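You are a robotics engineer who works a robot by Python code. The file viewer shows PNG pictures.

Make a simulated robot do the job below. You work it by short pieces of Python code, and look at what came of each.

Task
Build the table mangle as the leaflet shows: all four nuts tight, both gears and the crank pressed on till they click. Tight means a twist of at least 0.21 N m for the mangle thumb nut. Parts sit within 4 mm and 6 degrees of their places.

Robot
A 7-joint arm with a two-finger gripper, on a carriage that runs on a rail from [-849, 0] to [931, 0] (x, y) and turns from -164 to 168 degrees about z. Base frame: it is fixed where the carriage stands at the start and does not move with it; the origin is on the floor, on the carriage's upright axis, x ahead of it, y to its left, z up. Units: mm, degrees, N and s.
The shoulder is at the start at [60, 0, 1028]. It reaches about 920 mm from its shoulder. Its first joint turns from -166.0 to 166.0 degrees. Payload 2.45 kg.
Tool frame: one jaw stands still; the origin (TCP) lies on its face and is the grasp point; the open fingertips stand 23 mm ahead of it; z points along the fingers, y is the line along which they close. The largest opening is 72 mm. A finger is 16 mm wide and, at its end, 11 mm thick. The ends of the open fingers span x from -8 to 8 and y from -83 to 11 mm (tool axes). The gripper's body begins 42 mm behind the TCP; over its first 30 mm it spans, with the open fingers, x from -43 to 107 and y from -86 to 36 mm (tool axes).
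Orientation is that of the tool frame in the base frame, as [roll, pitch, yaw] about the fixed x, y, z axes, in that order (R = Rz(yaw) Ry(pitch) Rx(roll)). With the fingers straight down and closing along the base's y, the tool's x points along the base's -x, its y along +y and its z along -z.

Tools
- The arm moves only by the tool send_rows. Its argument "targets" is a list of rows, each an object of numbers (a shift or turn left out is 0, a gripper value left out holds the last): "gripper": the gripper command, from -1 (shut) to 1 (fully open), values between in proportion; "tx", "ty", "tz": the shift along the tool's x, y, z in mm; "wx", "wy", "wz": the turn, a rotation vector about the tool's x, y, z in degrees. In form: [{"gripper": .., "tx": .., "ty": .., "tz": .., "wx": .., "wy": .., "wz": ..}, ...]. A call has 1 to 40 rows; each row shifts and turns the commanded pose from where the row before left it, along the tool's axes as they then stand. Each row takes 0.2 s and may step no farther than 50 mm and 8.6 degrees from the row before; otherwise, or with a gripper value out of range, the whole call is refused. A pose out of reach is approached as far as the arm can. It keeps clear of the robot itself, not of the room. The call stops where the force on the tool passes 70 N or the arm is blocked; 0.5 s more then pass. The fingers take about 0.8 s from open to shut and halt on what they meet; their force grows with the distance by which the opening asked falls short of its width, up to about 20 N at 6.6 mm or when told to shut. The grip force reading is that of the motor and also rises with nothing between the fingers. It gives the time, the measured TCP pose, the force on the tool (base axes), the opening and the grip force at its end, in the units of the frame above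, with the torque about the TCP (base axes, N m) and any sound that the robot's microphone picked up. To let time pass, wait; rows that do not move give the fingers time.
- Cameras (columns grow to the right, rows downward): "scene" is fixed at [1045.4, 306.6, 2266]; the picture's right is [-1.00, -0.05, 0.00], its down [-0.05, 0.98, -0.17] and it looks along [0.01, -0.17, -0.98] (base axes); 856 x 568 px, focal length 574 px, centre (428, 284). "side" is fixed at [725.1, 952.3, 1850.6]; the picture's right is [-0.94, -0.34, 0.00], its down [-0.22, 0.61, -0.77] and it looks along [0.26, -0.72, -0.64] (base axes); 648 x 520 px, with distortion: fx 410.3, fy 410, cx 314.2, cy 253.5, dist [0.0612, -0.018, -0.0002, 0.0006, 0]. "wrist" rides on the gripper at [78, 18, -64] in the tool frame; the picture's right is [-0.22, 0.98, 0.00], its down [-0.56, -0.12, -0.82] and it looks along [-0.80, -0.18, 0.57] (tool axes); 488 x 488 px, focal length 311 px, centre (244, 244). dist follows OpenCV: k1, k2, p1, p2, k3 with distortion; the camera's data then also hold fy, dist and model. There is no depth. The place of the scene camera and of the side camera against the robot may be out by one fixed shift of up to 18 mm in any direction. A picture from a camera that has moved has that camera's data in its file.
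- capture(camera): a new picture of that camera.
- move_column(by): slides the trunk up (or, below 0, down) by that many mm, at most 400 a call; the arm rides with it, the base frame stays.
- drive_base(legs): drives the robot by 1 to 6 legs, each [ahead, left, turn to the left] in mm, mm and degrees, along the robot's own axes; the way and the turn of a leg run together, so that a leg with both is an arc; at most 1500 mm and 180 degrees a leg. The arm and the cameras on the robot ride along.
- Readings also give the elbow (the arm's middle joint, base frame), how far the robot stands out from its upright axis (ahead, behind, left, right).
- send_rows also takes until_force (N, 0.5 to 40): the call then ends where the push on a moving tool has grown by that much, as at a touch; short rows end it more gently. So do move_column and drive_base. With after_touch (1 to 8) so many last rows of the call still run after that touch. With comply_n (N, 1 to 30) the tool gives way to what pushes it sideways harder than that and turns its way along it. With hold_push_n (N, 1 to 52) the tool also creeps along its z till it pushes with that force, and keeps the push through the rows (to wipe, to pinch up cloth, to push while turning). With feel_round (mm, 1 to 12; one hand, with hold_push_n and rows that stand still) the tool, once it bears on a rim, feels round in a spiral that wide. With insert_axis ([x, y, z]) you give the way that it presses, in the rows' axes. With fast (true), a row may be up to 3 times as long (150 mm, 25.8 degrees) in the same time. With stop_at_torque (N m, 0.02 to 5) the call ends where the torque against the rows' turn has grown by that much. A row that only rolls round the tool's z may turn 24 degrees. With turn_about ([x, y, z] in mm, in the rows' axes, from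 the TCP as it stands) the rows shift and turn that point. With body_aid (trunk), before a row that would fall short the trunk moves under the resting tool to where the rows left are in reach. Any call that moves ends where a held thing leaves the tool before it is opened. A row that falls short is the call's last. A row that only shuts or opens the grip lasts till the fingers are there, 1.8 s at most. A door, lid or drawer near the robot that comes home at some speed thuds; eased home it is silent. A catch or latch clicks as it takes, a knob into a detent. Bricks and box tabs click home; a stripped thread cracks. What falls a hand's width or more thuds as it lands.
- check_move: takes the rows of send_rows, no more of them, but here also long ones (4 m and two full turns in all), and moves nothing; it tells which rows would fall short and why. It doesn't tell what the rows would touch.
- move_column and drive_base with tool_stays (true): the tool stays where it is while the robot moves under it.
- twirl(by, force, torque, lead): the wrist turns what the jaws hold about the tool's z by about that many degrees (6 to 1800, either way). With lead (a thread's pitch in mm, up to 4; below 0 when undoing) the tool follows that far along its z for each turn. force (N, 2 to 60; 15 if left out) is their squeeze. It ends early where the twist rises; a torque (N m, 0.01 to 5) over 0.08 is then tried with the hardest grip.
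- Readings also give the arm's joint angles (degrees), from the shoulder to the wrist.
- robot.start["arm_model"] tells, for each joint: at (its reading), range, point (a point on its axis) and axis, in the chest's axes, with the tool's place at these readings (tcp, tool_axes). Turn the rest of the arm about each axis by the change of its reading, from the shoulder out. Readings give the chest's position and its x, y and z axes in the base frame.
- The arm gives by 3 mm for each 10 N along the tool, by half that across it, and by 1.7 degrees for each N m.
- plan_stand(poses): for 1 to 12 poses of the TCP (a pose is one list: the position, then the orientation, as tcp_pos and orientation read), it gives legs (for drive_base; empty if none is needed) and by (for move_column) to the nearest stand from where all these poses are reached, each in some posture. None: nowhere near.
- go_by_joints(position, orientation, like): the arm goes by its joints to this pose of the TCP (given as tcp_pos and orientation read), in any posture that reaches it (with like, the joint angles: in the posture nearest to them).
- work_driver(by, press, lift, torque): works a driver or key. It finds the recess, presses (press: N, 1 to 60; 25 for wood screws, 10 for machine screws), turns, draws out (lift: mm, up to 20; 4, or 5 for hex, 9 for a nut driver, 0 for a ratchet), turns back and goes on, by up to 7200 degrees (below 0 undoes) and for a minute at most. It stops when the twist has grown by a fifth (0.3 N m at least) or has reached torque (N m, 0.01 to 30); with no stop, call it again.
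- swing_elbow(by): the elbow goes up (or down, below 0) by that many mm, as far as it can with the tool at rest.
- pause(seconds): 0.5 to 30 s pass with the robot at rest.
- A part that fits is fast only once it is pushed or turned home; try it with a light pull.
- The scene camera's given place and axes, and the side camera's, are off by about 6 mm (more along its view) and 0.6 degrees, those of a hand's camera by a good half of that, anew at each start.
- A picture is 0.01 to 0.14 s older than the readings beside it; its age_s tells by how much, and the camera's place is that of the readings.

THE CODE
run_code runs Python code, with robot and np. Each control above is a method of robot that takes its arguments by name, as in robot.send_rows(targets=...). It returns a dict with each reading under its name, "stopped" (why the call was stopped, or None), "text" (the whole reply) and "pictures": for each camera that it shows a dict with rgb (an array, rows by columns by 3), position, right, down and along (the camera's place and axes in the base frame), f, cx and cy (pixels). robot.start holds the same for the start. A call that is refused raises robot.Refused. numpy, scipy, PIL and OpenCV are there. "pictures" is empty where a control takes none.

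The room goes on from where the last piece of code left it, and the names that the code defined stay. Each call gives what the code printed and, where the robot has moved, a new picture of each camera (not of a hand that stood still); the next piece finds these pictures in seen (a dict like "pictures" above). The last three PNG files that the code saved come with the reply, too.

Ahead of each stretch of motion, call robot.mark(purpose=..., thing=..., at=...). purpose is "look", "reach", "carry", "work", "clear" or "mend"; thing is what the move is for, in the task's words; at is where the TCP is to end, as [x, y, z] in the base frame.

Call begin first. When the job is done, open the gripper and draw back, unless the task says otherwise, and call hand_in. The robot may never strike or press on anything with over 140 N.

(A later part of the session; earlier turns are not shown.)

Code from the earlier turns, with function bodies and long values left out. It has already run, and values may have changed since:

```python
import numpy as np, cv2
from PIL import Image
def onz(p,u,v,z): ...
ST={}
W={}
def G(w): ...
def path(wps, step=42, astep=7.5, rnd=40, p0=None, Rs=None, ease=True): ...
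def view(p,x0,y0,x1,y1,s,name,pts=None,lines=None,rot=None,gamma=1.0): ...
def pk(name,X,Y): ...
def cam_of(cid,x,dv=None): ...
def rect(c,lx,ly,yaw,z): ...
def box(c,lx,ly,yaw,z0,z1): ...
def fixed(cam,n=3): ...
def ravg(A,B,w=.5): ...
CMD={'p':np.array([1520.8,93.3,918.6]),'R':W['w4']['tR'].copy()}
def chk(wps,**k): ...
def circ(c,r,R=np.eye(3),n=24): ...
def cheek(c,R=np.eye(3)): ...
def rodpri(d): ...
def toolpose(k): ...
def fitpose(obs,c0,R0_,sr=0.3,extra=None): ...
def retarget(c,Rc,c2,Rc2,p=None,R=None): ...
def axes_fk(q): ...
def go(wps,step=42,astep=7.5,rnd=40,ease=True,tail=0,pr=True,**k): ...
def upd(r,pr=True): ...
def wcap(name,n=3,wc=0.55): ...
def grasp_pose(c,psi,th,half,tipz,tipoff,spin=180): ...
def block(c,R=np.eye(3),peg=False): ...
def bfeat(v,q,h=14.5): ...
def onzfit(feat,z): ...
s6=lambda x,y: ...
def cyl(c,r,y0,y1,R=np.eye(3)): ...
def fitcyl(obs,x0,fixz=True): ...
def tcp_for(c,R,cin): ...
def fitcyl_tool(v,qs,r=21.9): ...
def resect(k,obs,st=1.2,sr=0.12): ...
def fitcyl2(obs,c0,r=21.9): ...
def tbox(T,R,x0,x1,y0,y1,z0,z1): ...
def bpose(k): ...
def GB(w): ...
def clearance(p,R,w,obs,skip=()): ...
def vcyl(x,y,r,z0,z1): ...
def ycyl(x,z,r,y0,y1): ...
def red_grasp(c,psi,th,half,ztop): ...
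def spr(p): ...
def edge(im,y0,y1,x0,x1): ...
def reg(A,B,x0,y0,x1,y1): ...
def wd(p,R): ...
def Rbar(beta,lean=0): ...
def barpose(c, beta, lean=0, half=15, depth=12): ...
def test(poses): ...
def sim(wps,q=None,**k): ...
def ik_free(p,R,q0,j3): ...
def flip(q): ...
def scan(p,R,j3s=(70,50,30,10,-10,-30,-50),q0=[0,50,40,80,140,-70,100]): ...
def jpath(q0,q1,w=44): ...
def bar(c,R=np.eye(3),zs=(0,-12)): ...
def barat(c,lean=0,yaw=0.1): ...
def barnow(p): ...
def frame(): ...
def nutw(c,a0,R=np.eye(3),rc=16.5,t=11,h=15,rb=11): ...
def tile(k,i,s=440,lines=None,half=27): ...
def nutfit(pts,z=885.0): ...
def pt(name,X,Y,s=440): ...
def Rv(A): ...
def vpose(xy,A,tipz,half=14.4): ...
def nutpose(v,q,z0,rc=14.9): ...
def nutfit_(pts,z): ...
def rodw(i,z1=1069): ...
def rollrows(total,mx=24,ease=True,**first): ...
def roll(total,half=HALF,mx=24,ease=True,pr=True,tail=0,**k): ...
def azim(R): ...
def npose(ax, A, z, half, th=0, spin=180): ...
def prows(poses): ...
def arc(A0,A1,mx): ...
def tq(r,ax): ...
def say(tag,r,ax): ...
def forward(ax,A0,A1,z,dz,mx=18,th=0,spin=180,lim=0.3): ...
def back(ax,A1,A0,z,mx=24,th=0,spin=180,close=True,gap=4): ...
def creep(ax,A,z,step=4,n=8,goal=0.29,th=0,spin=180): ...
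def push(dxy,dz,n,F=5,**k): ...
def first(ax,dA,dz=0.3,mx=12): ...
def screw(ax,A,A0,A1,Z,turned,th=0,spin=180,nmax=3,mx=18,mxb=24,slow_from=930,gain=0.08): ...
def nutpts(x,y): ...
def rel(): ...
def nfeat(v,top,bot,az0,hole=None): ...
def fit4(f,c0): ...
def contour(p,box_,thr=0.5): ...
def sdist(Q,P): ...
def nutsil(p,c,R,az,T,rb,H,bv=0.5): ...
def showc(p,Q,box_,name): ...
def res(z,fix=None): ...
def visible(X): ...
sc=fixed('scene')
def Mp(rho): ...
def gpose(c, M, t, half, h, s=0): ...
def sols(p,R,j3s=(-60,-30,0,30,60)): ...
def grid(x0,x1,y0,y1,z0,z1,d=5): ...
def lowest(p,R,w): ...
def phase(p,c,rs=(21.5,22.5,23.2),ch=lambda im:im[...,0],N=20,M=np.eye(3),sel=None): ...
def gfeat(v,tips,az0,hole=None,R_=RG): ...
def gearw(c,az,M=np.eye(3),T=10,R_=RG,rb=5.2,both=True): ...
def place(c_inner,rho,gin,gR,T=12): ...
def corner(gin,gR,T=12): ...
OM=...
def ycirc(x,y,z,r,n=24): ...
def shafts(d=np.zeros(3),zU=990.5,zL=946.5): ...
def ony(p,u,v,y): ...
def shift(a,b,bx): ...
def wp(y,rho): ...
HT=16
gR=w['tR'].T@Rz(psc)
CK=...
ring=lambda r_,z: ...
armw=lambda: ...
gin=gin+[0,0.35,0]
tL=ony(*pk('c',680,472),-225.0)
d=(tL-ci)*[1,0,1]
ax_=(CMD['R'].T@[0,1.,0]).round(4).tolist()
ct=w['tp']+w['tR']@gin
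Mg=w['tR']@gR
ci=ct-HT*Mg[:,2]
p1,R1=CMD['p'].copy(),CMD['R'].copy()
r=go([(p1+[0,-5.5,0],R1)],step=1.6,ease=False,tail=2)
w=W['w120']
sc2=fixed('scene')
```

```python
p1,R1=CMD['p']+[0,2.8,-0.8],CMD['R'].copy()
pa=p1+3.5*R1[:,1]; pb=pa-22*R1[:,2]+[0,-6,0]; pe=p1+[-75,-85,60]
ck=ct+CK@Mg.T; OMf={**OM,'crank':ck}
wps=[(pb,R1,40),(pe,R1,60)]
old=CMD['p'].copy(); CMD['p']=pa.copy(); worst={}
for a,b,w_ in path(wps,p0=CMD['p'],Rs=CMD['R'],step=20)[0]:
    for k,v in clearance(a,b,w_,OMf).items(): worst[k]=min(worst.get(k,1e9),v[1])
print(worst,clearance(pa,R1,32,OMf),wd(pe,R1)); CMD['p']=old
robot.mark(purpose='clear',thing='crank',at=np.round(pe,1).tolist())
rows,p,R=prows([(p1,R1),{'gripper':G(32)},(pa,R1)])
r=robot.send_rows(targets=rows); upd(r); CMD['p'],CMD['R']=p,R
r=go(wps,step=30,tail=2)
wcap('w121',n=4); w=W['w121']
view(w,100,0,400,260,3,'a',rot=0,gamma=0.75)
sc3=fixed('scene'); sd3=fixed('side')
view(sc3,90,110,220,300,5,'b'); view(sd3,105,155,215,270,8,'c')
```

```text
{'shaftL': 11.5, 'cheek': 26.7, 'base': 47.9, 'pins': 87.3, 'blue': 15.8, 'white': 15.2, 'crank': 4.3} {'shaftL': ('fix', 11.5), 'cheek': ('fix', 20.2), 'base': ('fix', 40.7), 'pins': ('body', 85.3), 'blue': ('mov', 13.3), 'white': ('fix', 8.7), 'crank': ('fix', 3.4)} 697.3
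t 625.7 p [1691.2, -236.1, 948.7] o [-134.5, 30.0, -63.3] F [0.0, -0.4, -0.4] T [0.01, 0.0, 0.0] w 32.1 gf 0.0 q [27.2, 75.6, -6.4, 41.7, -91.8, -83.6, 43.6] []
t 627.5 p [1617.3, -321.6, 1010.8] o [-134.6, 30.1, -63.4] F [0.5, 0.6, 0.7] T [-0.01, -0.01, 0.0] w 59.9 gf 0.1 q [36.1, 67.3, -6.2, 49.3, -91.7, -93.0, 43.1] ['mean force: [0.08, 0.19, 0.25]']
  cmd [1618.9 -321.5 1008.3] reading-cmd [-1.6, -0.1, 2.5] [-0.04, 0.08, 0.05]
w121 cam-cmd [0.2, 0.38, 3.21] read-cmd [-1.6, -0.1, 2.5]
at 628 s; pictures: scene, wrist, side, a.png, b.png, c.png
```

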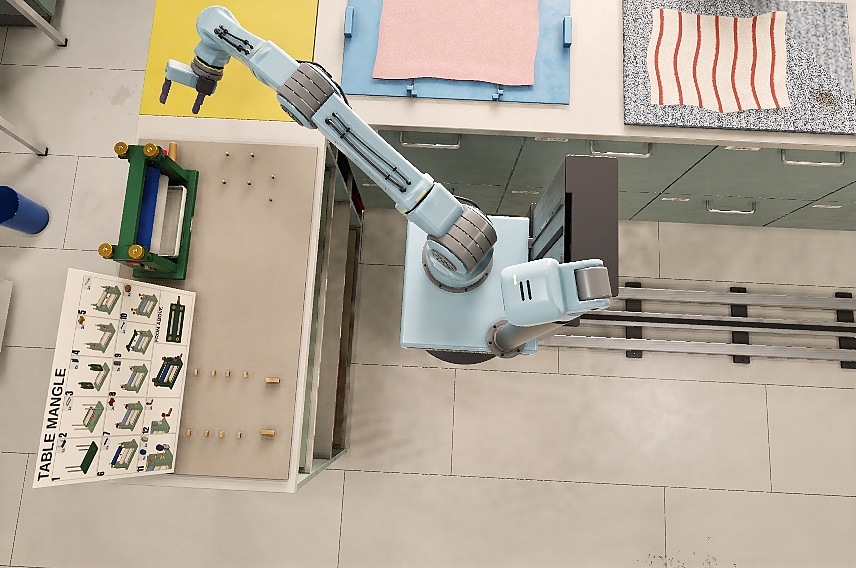

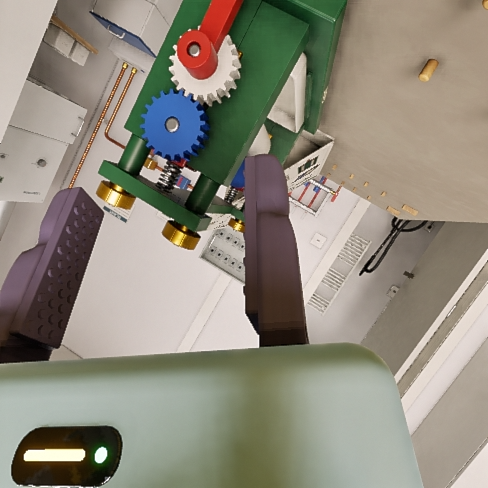

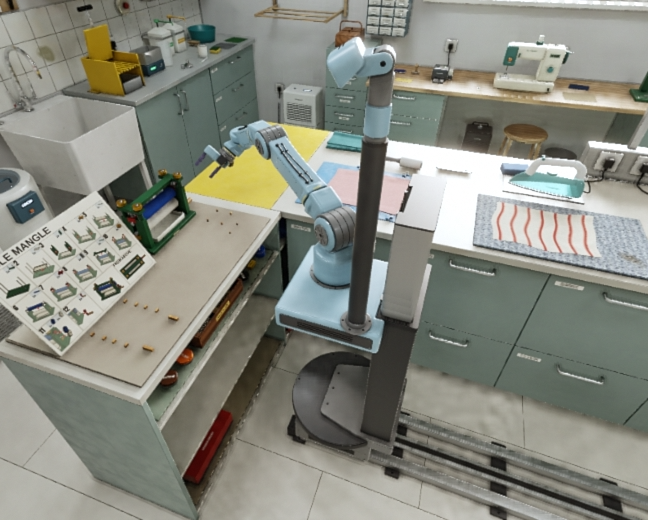

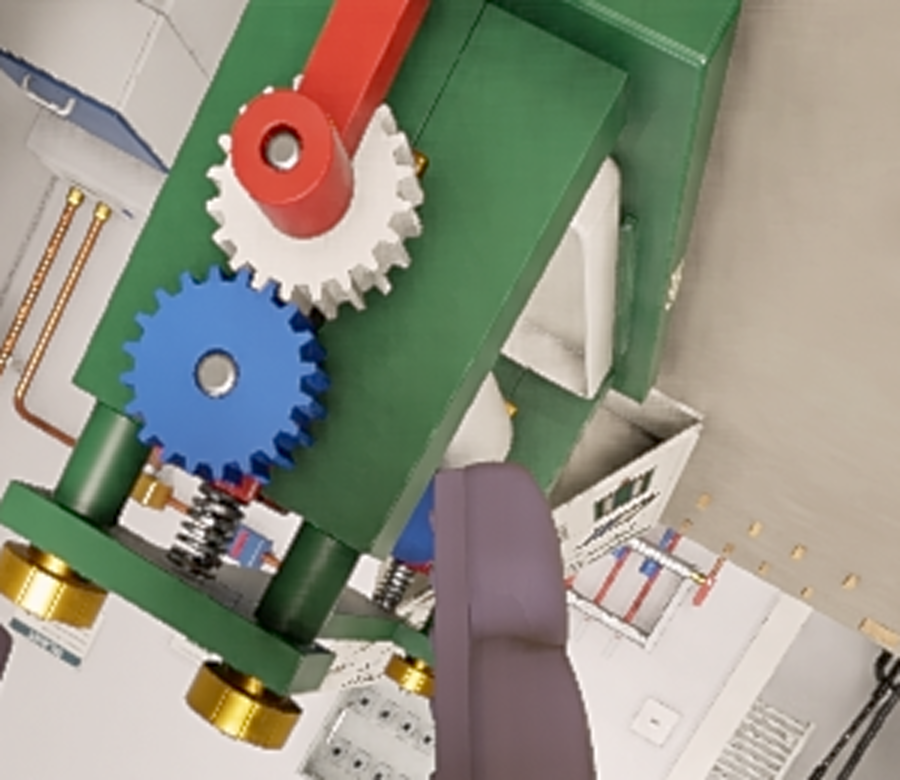

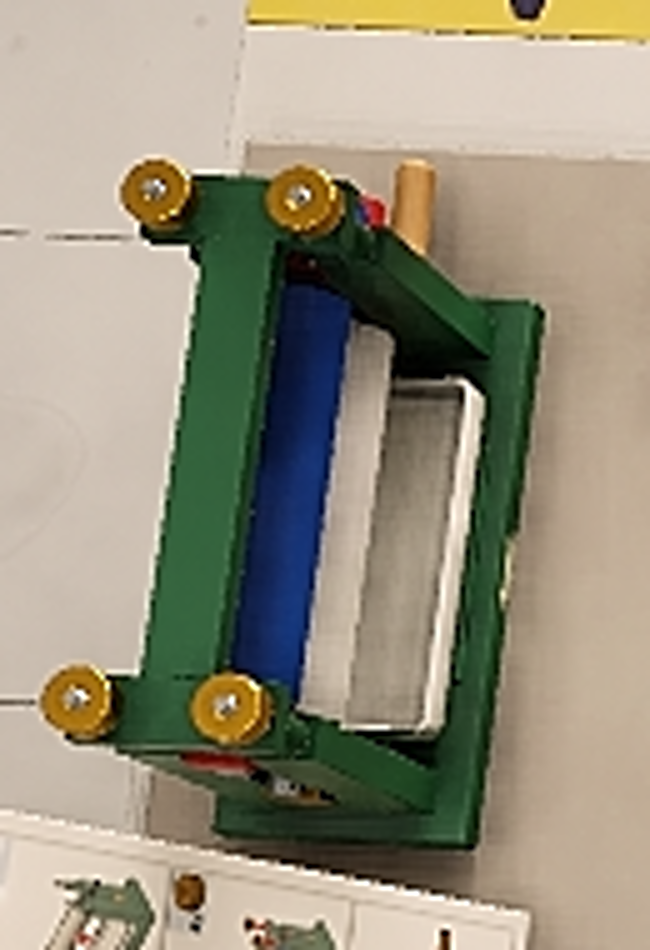

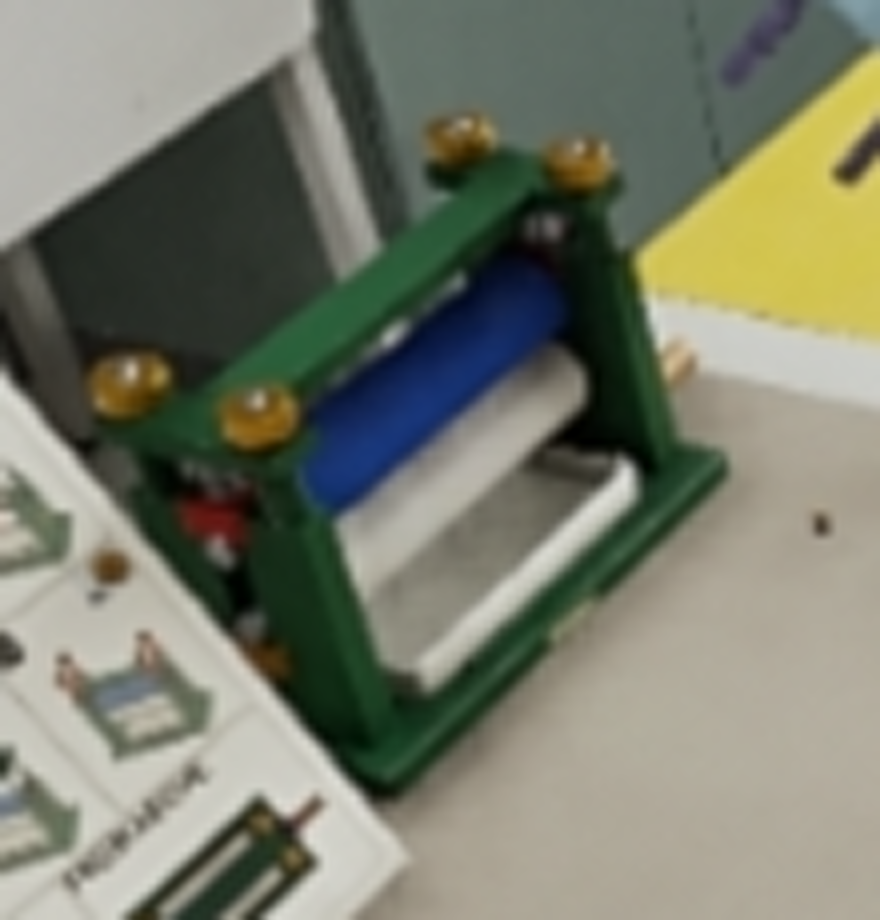

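```python
A_=ony(*pk('a',305,92),-215); B_=ony(*pk('a',338,2),-215); print('crank edge dir from vertical',np.degrees(np.arctan2(B_[0]-A_[0],A_[2]-B_[2])).round(1))
print('hub',ony(*pk('a',282,147),-224.5),'blue',ony(*pk('a',216,373),-207.5))
print('handle end (scene)',ony(*pk('b',415,165),-269) if False else onz(*pk('b',415,163),893.5))
a=np.asarray(robot.start['pictures']['scene']['rgb']).astype(int); b=np.asarray(sc3['rgb']).astype(int)
a2=np.asarray(robot.start['pictures']['side']['rgb']).astype(int); b2=np.asarray(sd3['rgb']).astype(int)
df=lambda a,b:np.clip(cv2.GaussianBlur(np.abs(a*b.mean()/a.mean()-b).max(2).astype(np.float32),(0,0),1)*3,0,255).astype(np.uint8)
Image.fromarray(df(a,b)).save('d1.png'); Image.fromarray(df(a2,b2)).save('d2.png')
view(w,130,0,260,130,8,'e',rot=180,gamma=0.8)
```

```text
crank edge dir from vertical 6.6
hub [1713.2 -224.5  943.6] blue [1713.1 -207.5  988.5]
handle end (scene) [1716.  -271.7  893.5]
at 628 s; pictures: d1.png, d2.png, e.png
```

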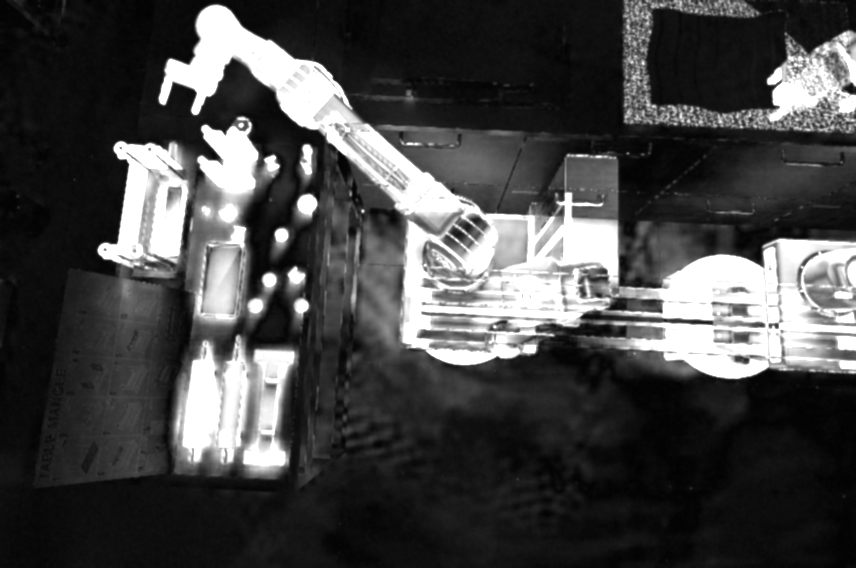

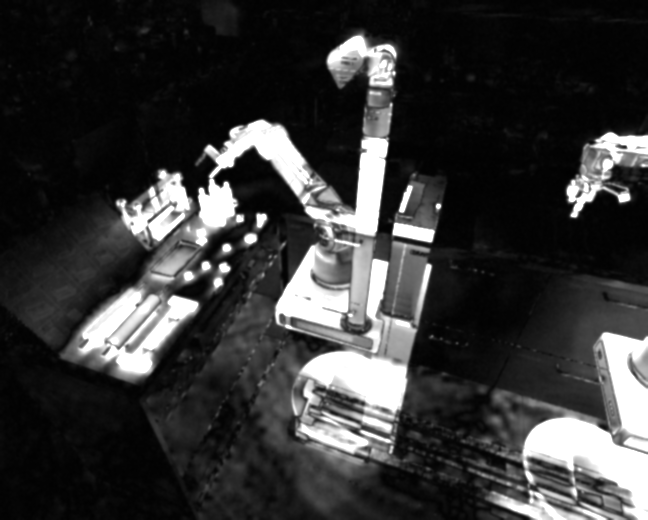

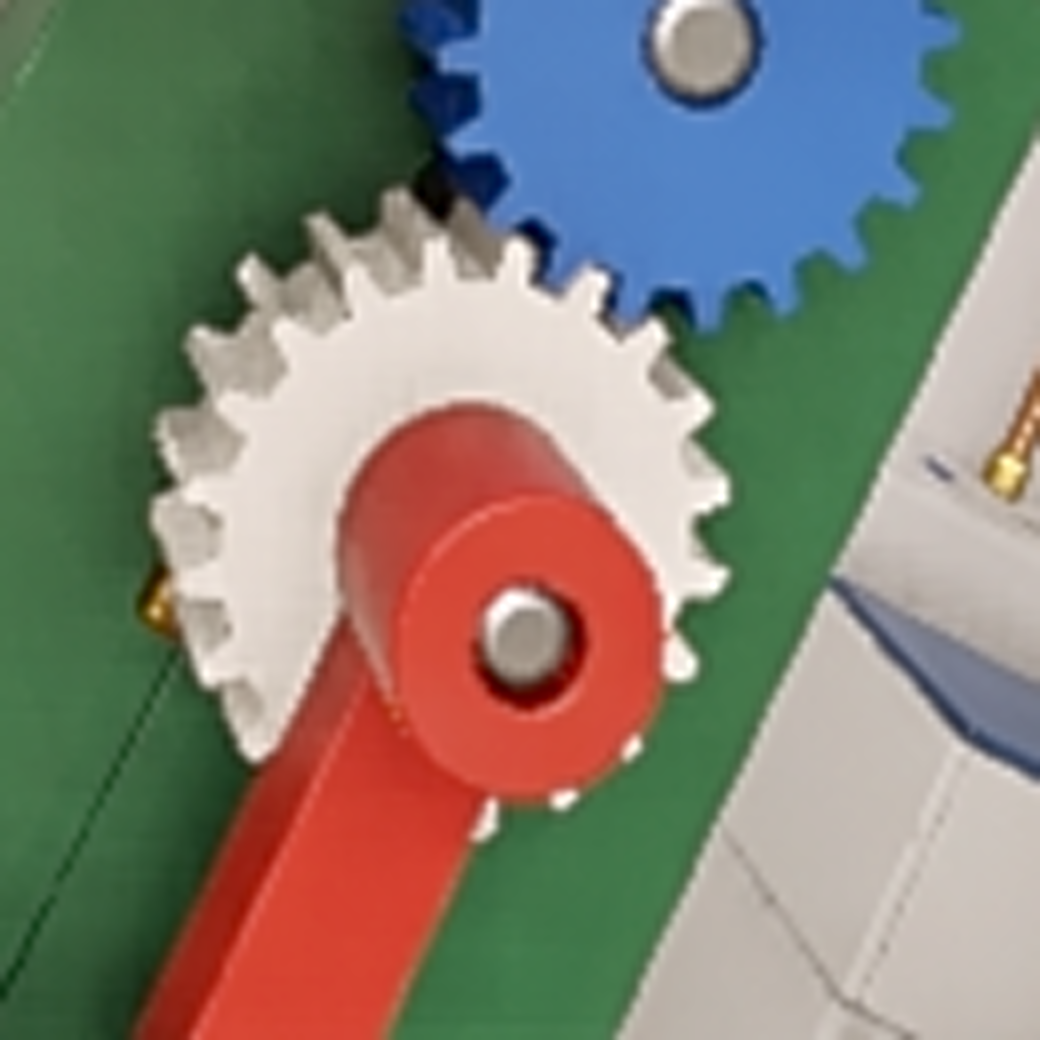

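```python
def ang(a,b,y,v='e'):
    A_=ony(*pk(v,*a),y); B_=ony(*pk(v,*b),y); return round(float(np.degrees(np.arctan2(B_[0]-A_[0],A_[2]-B_[2]))),1)
print('crank',ang((365,680),(190,1036),-215.5),ang((478,832),(386,1036),-215.5),'cheek',ang((180,650),(2,997),-190.3),ang((835,575),(617,1036),-190.3))
view(sc3,150,125,200,180,18,'f',lines=[ycirc(1710.5,-270,893.4,9),ycirc(1710.5,-216,893.4,9),ycirc(1710.5,-224.5,945.7,11)])
view(sd3,170,180,210,220,22,'g',lines=[ycirc(1710.5,-270,893.4,9),ycirc(1710.5,-216,893.4,9)])
hb=ony(*pk('e',528,647),-224.5)
view(w,150,0,260,90,10,'h',rot=180,gamma=0.8,lines=[np.array([[hb[0]+b,-215.5,hb[2]-9],[hb[0]+b,-215.5,hb[2]-50]]) for b in(-7,7)])
```

```text
crank 0.3 1.7 cheek -0.1 -0.3
at 628 s; pictures: f.png, g.png, h.png
```

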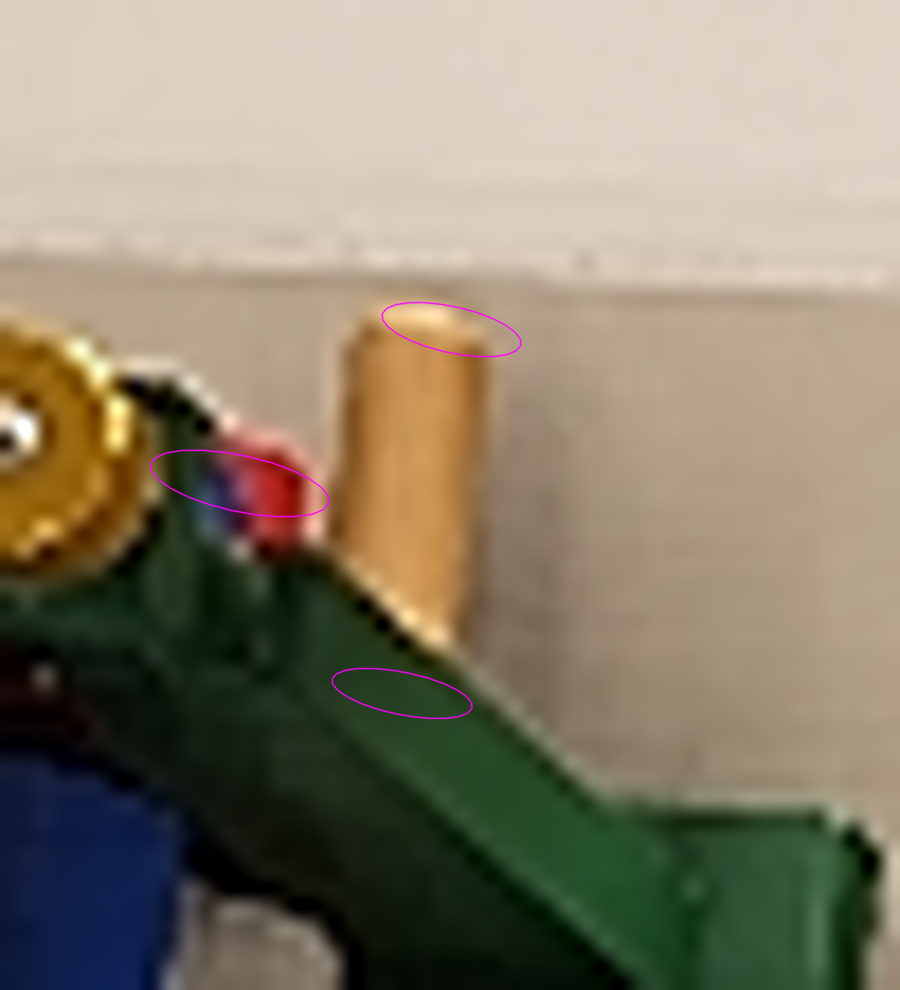

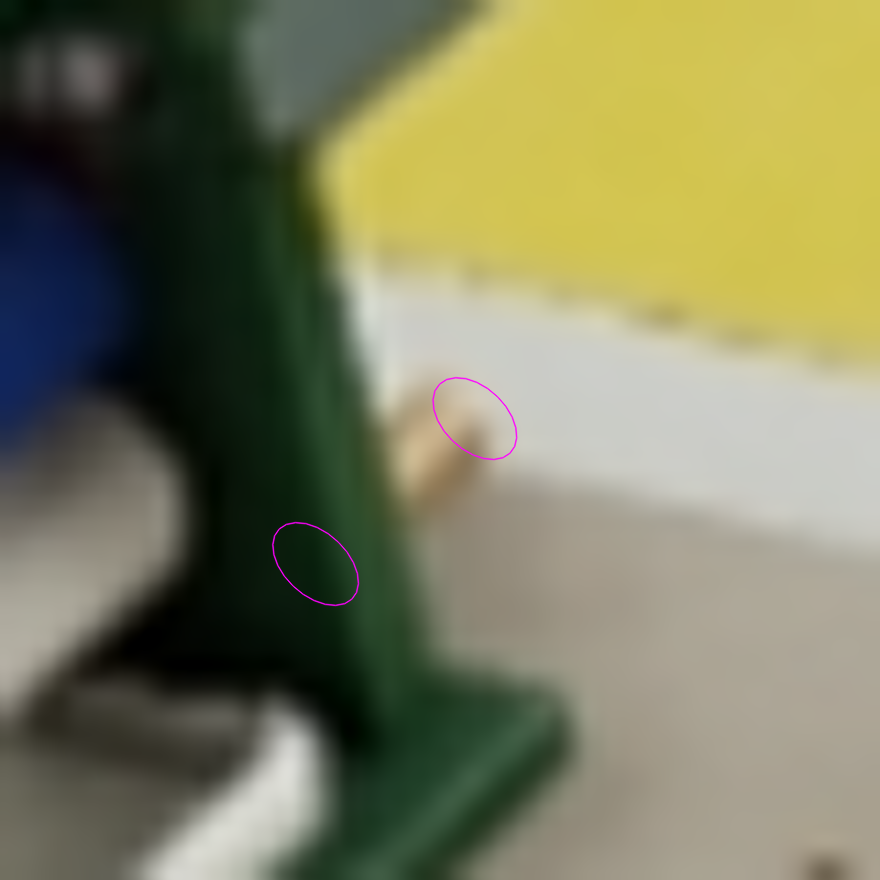

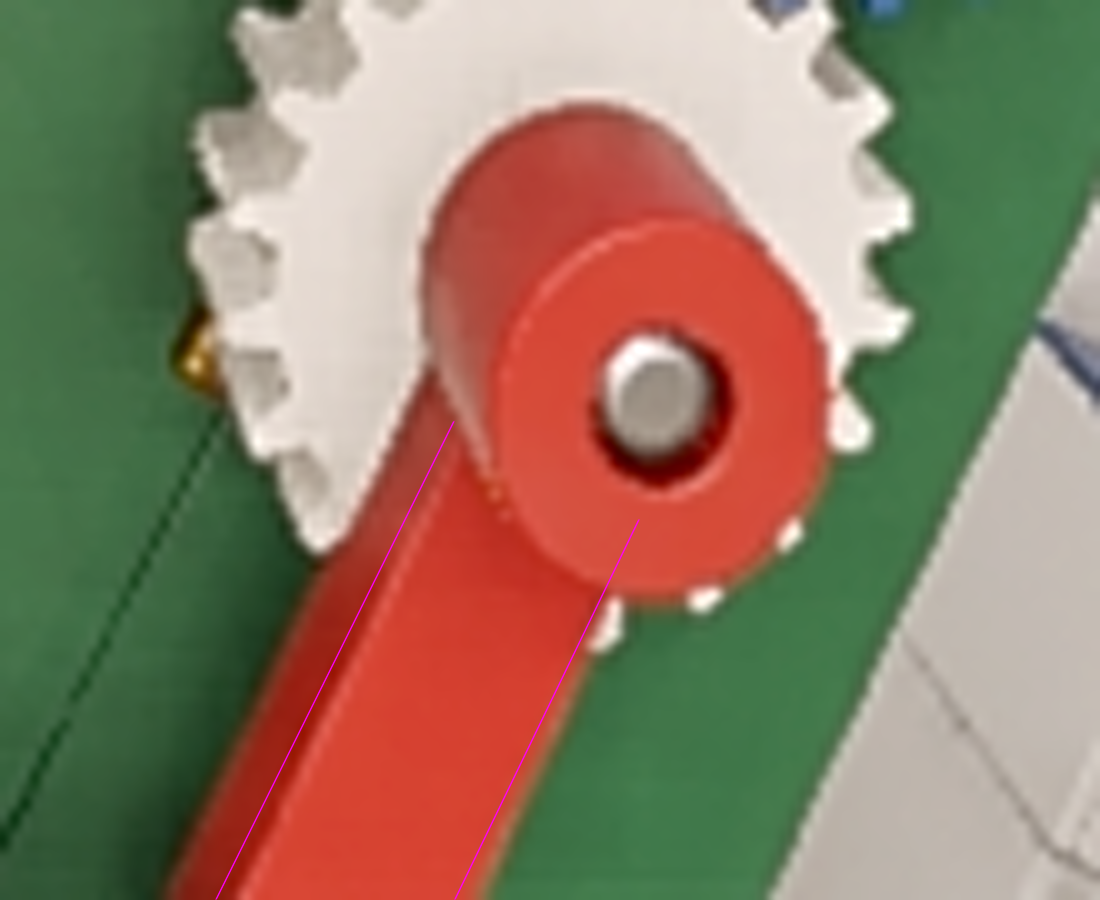

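Request:
hand_in()

```text
Handed in.
```

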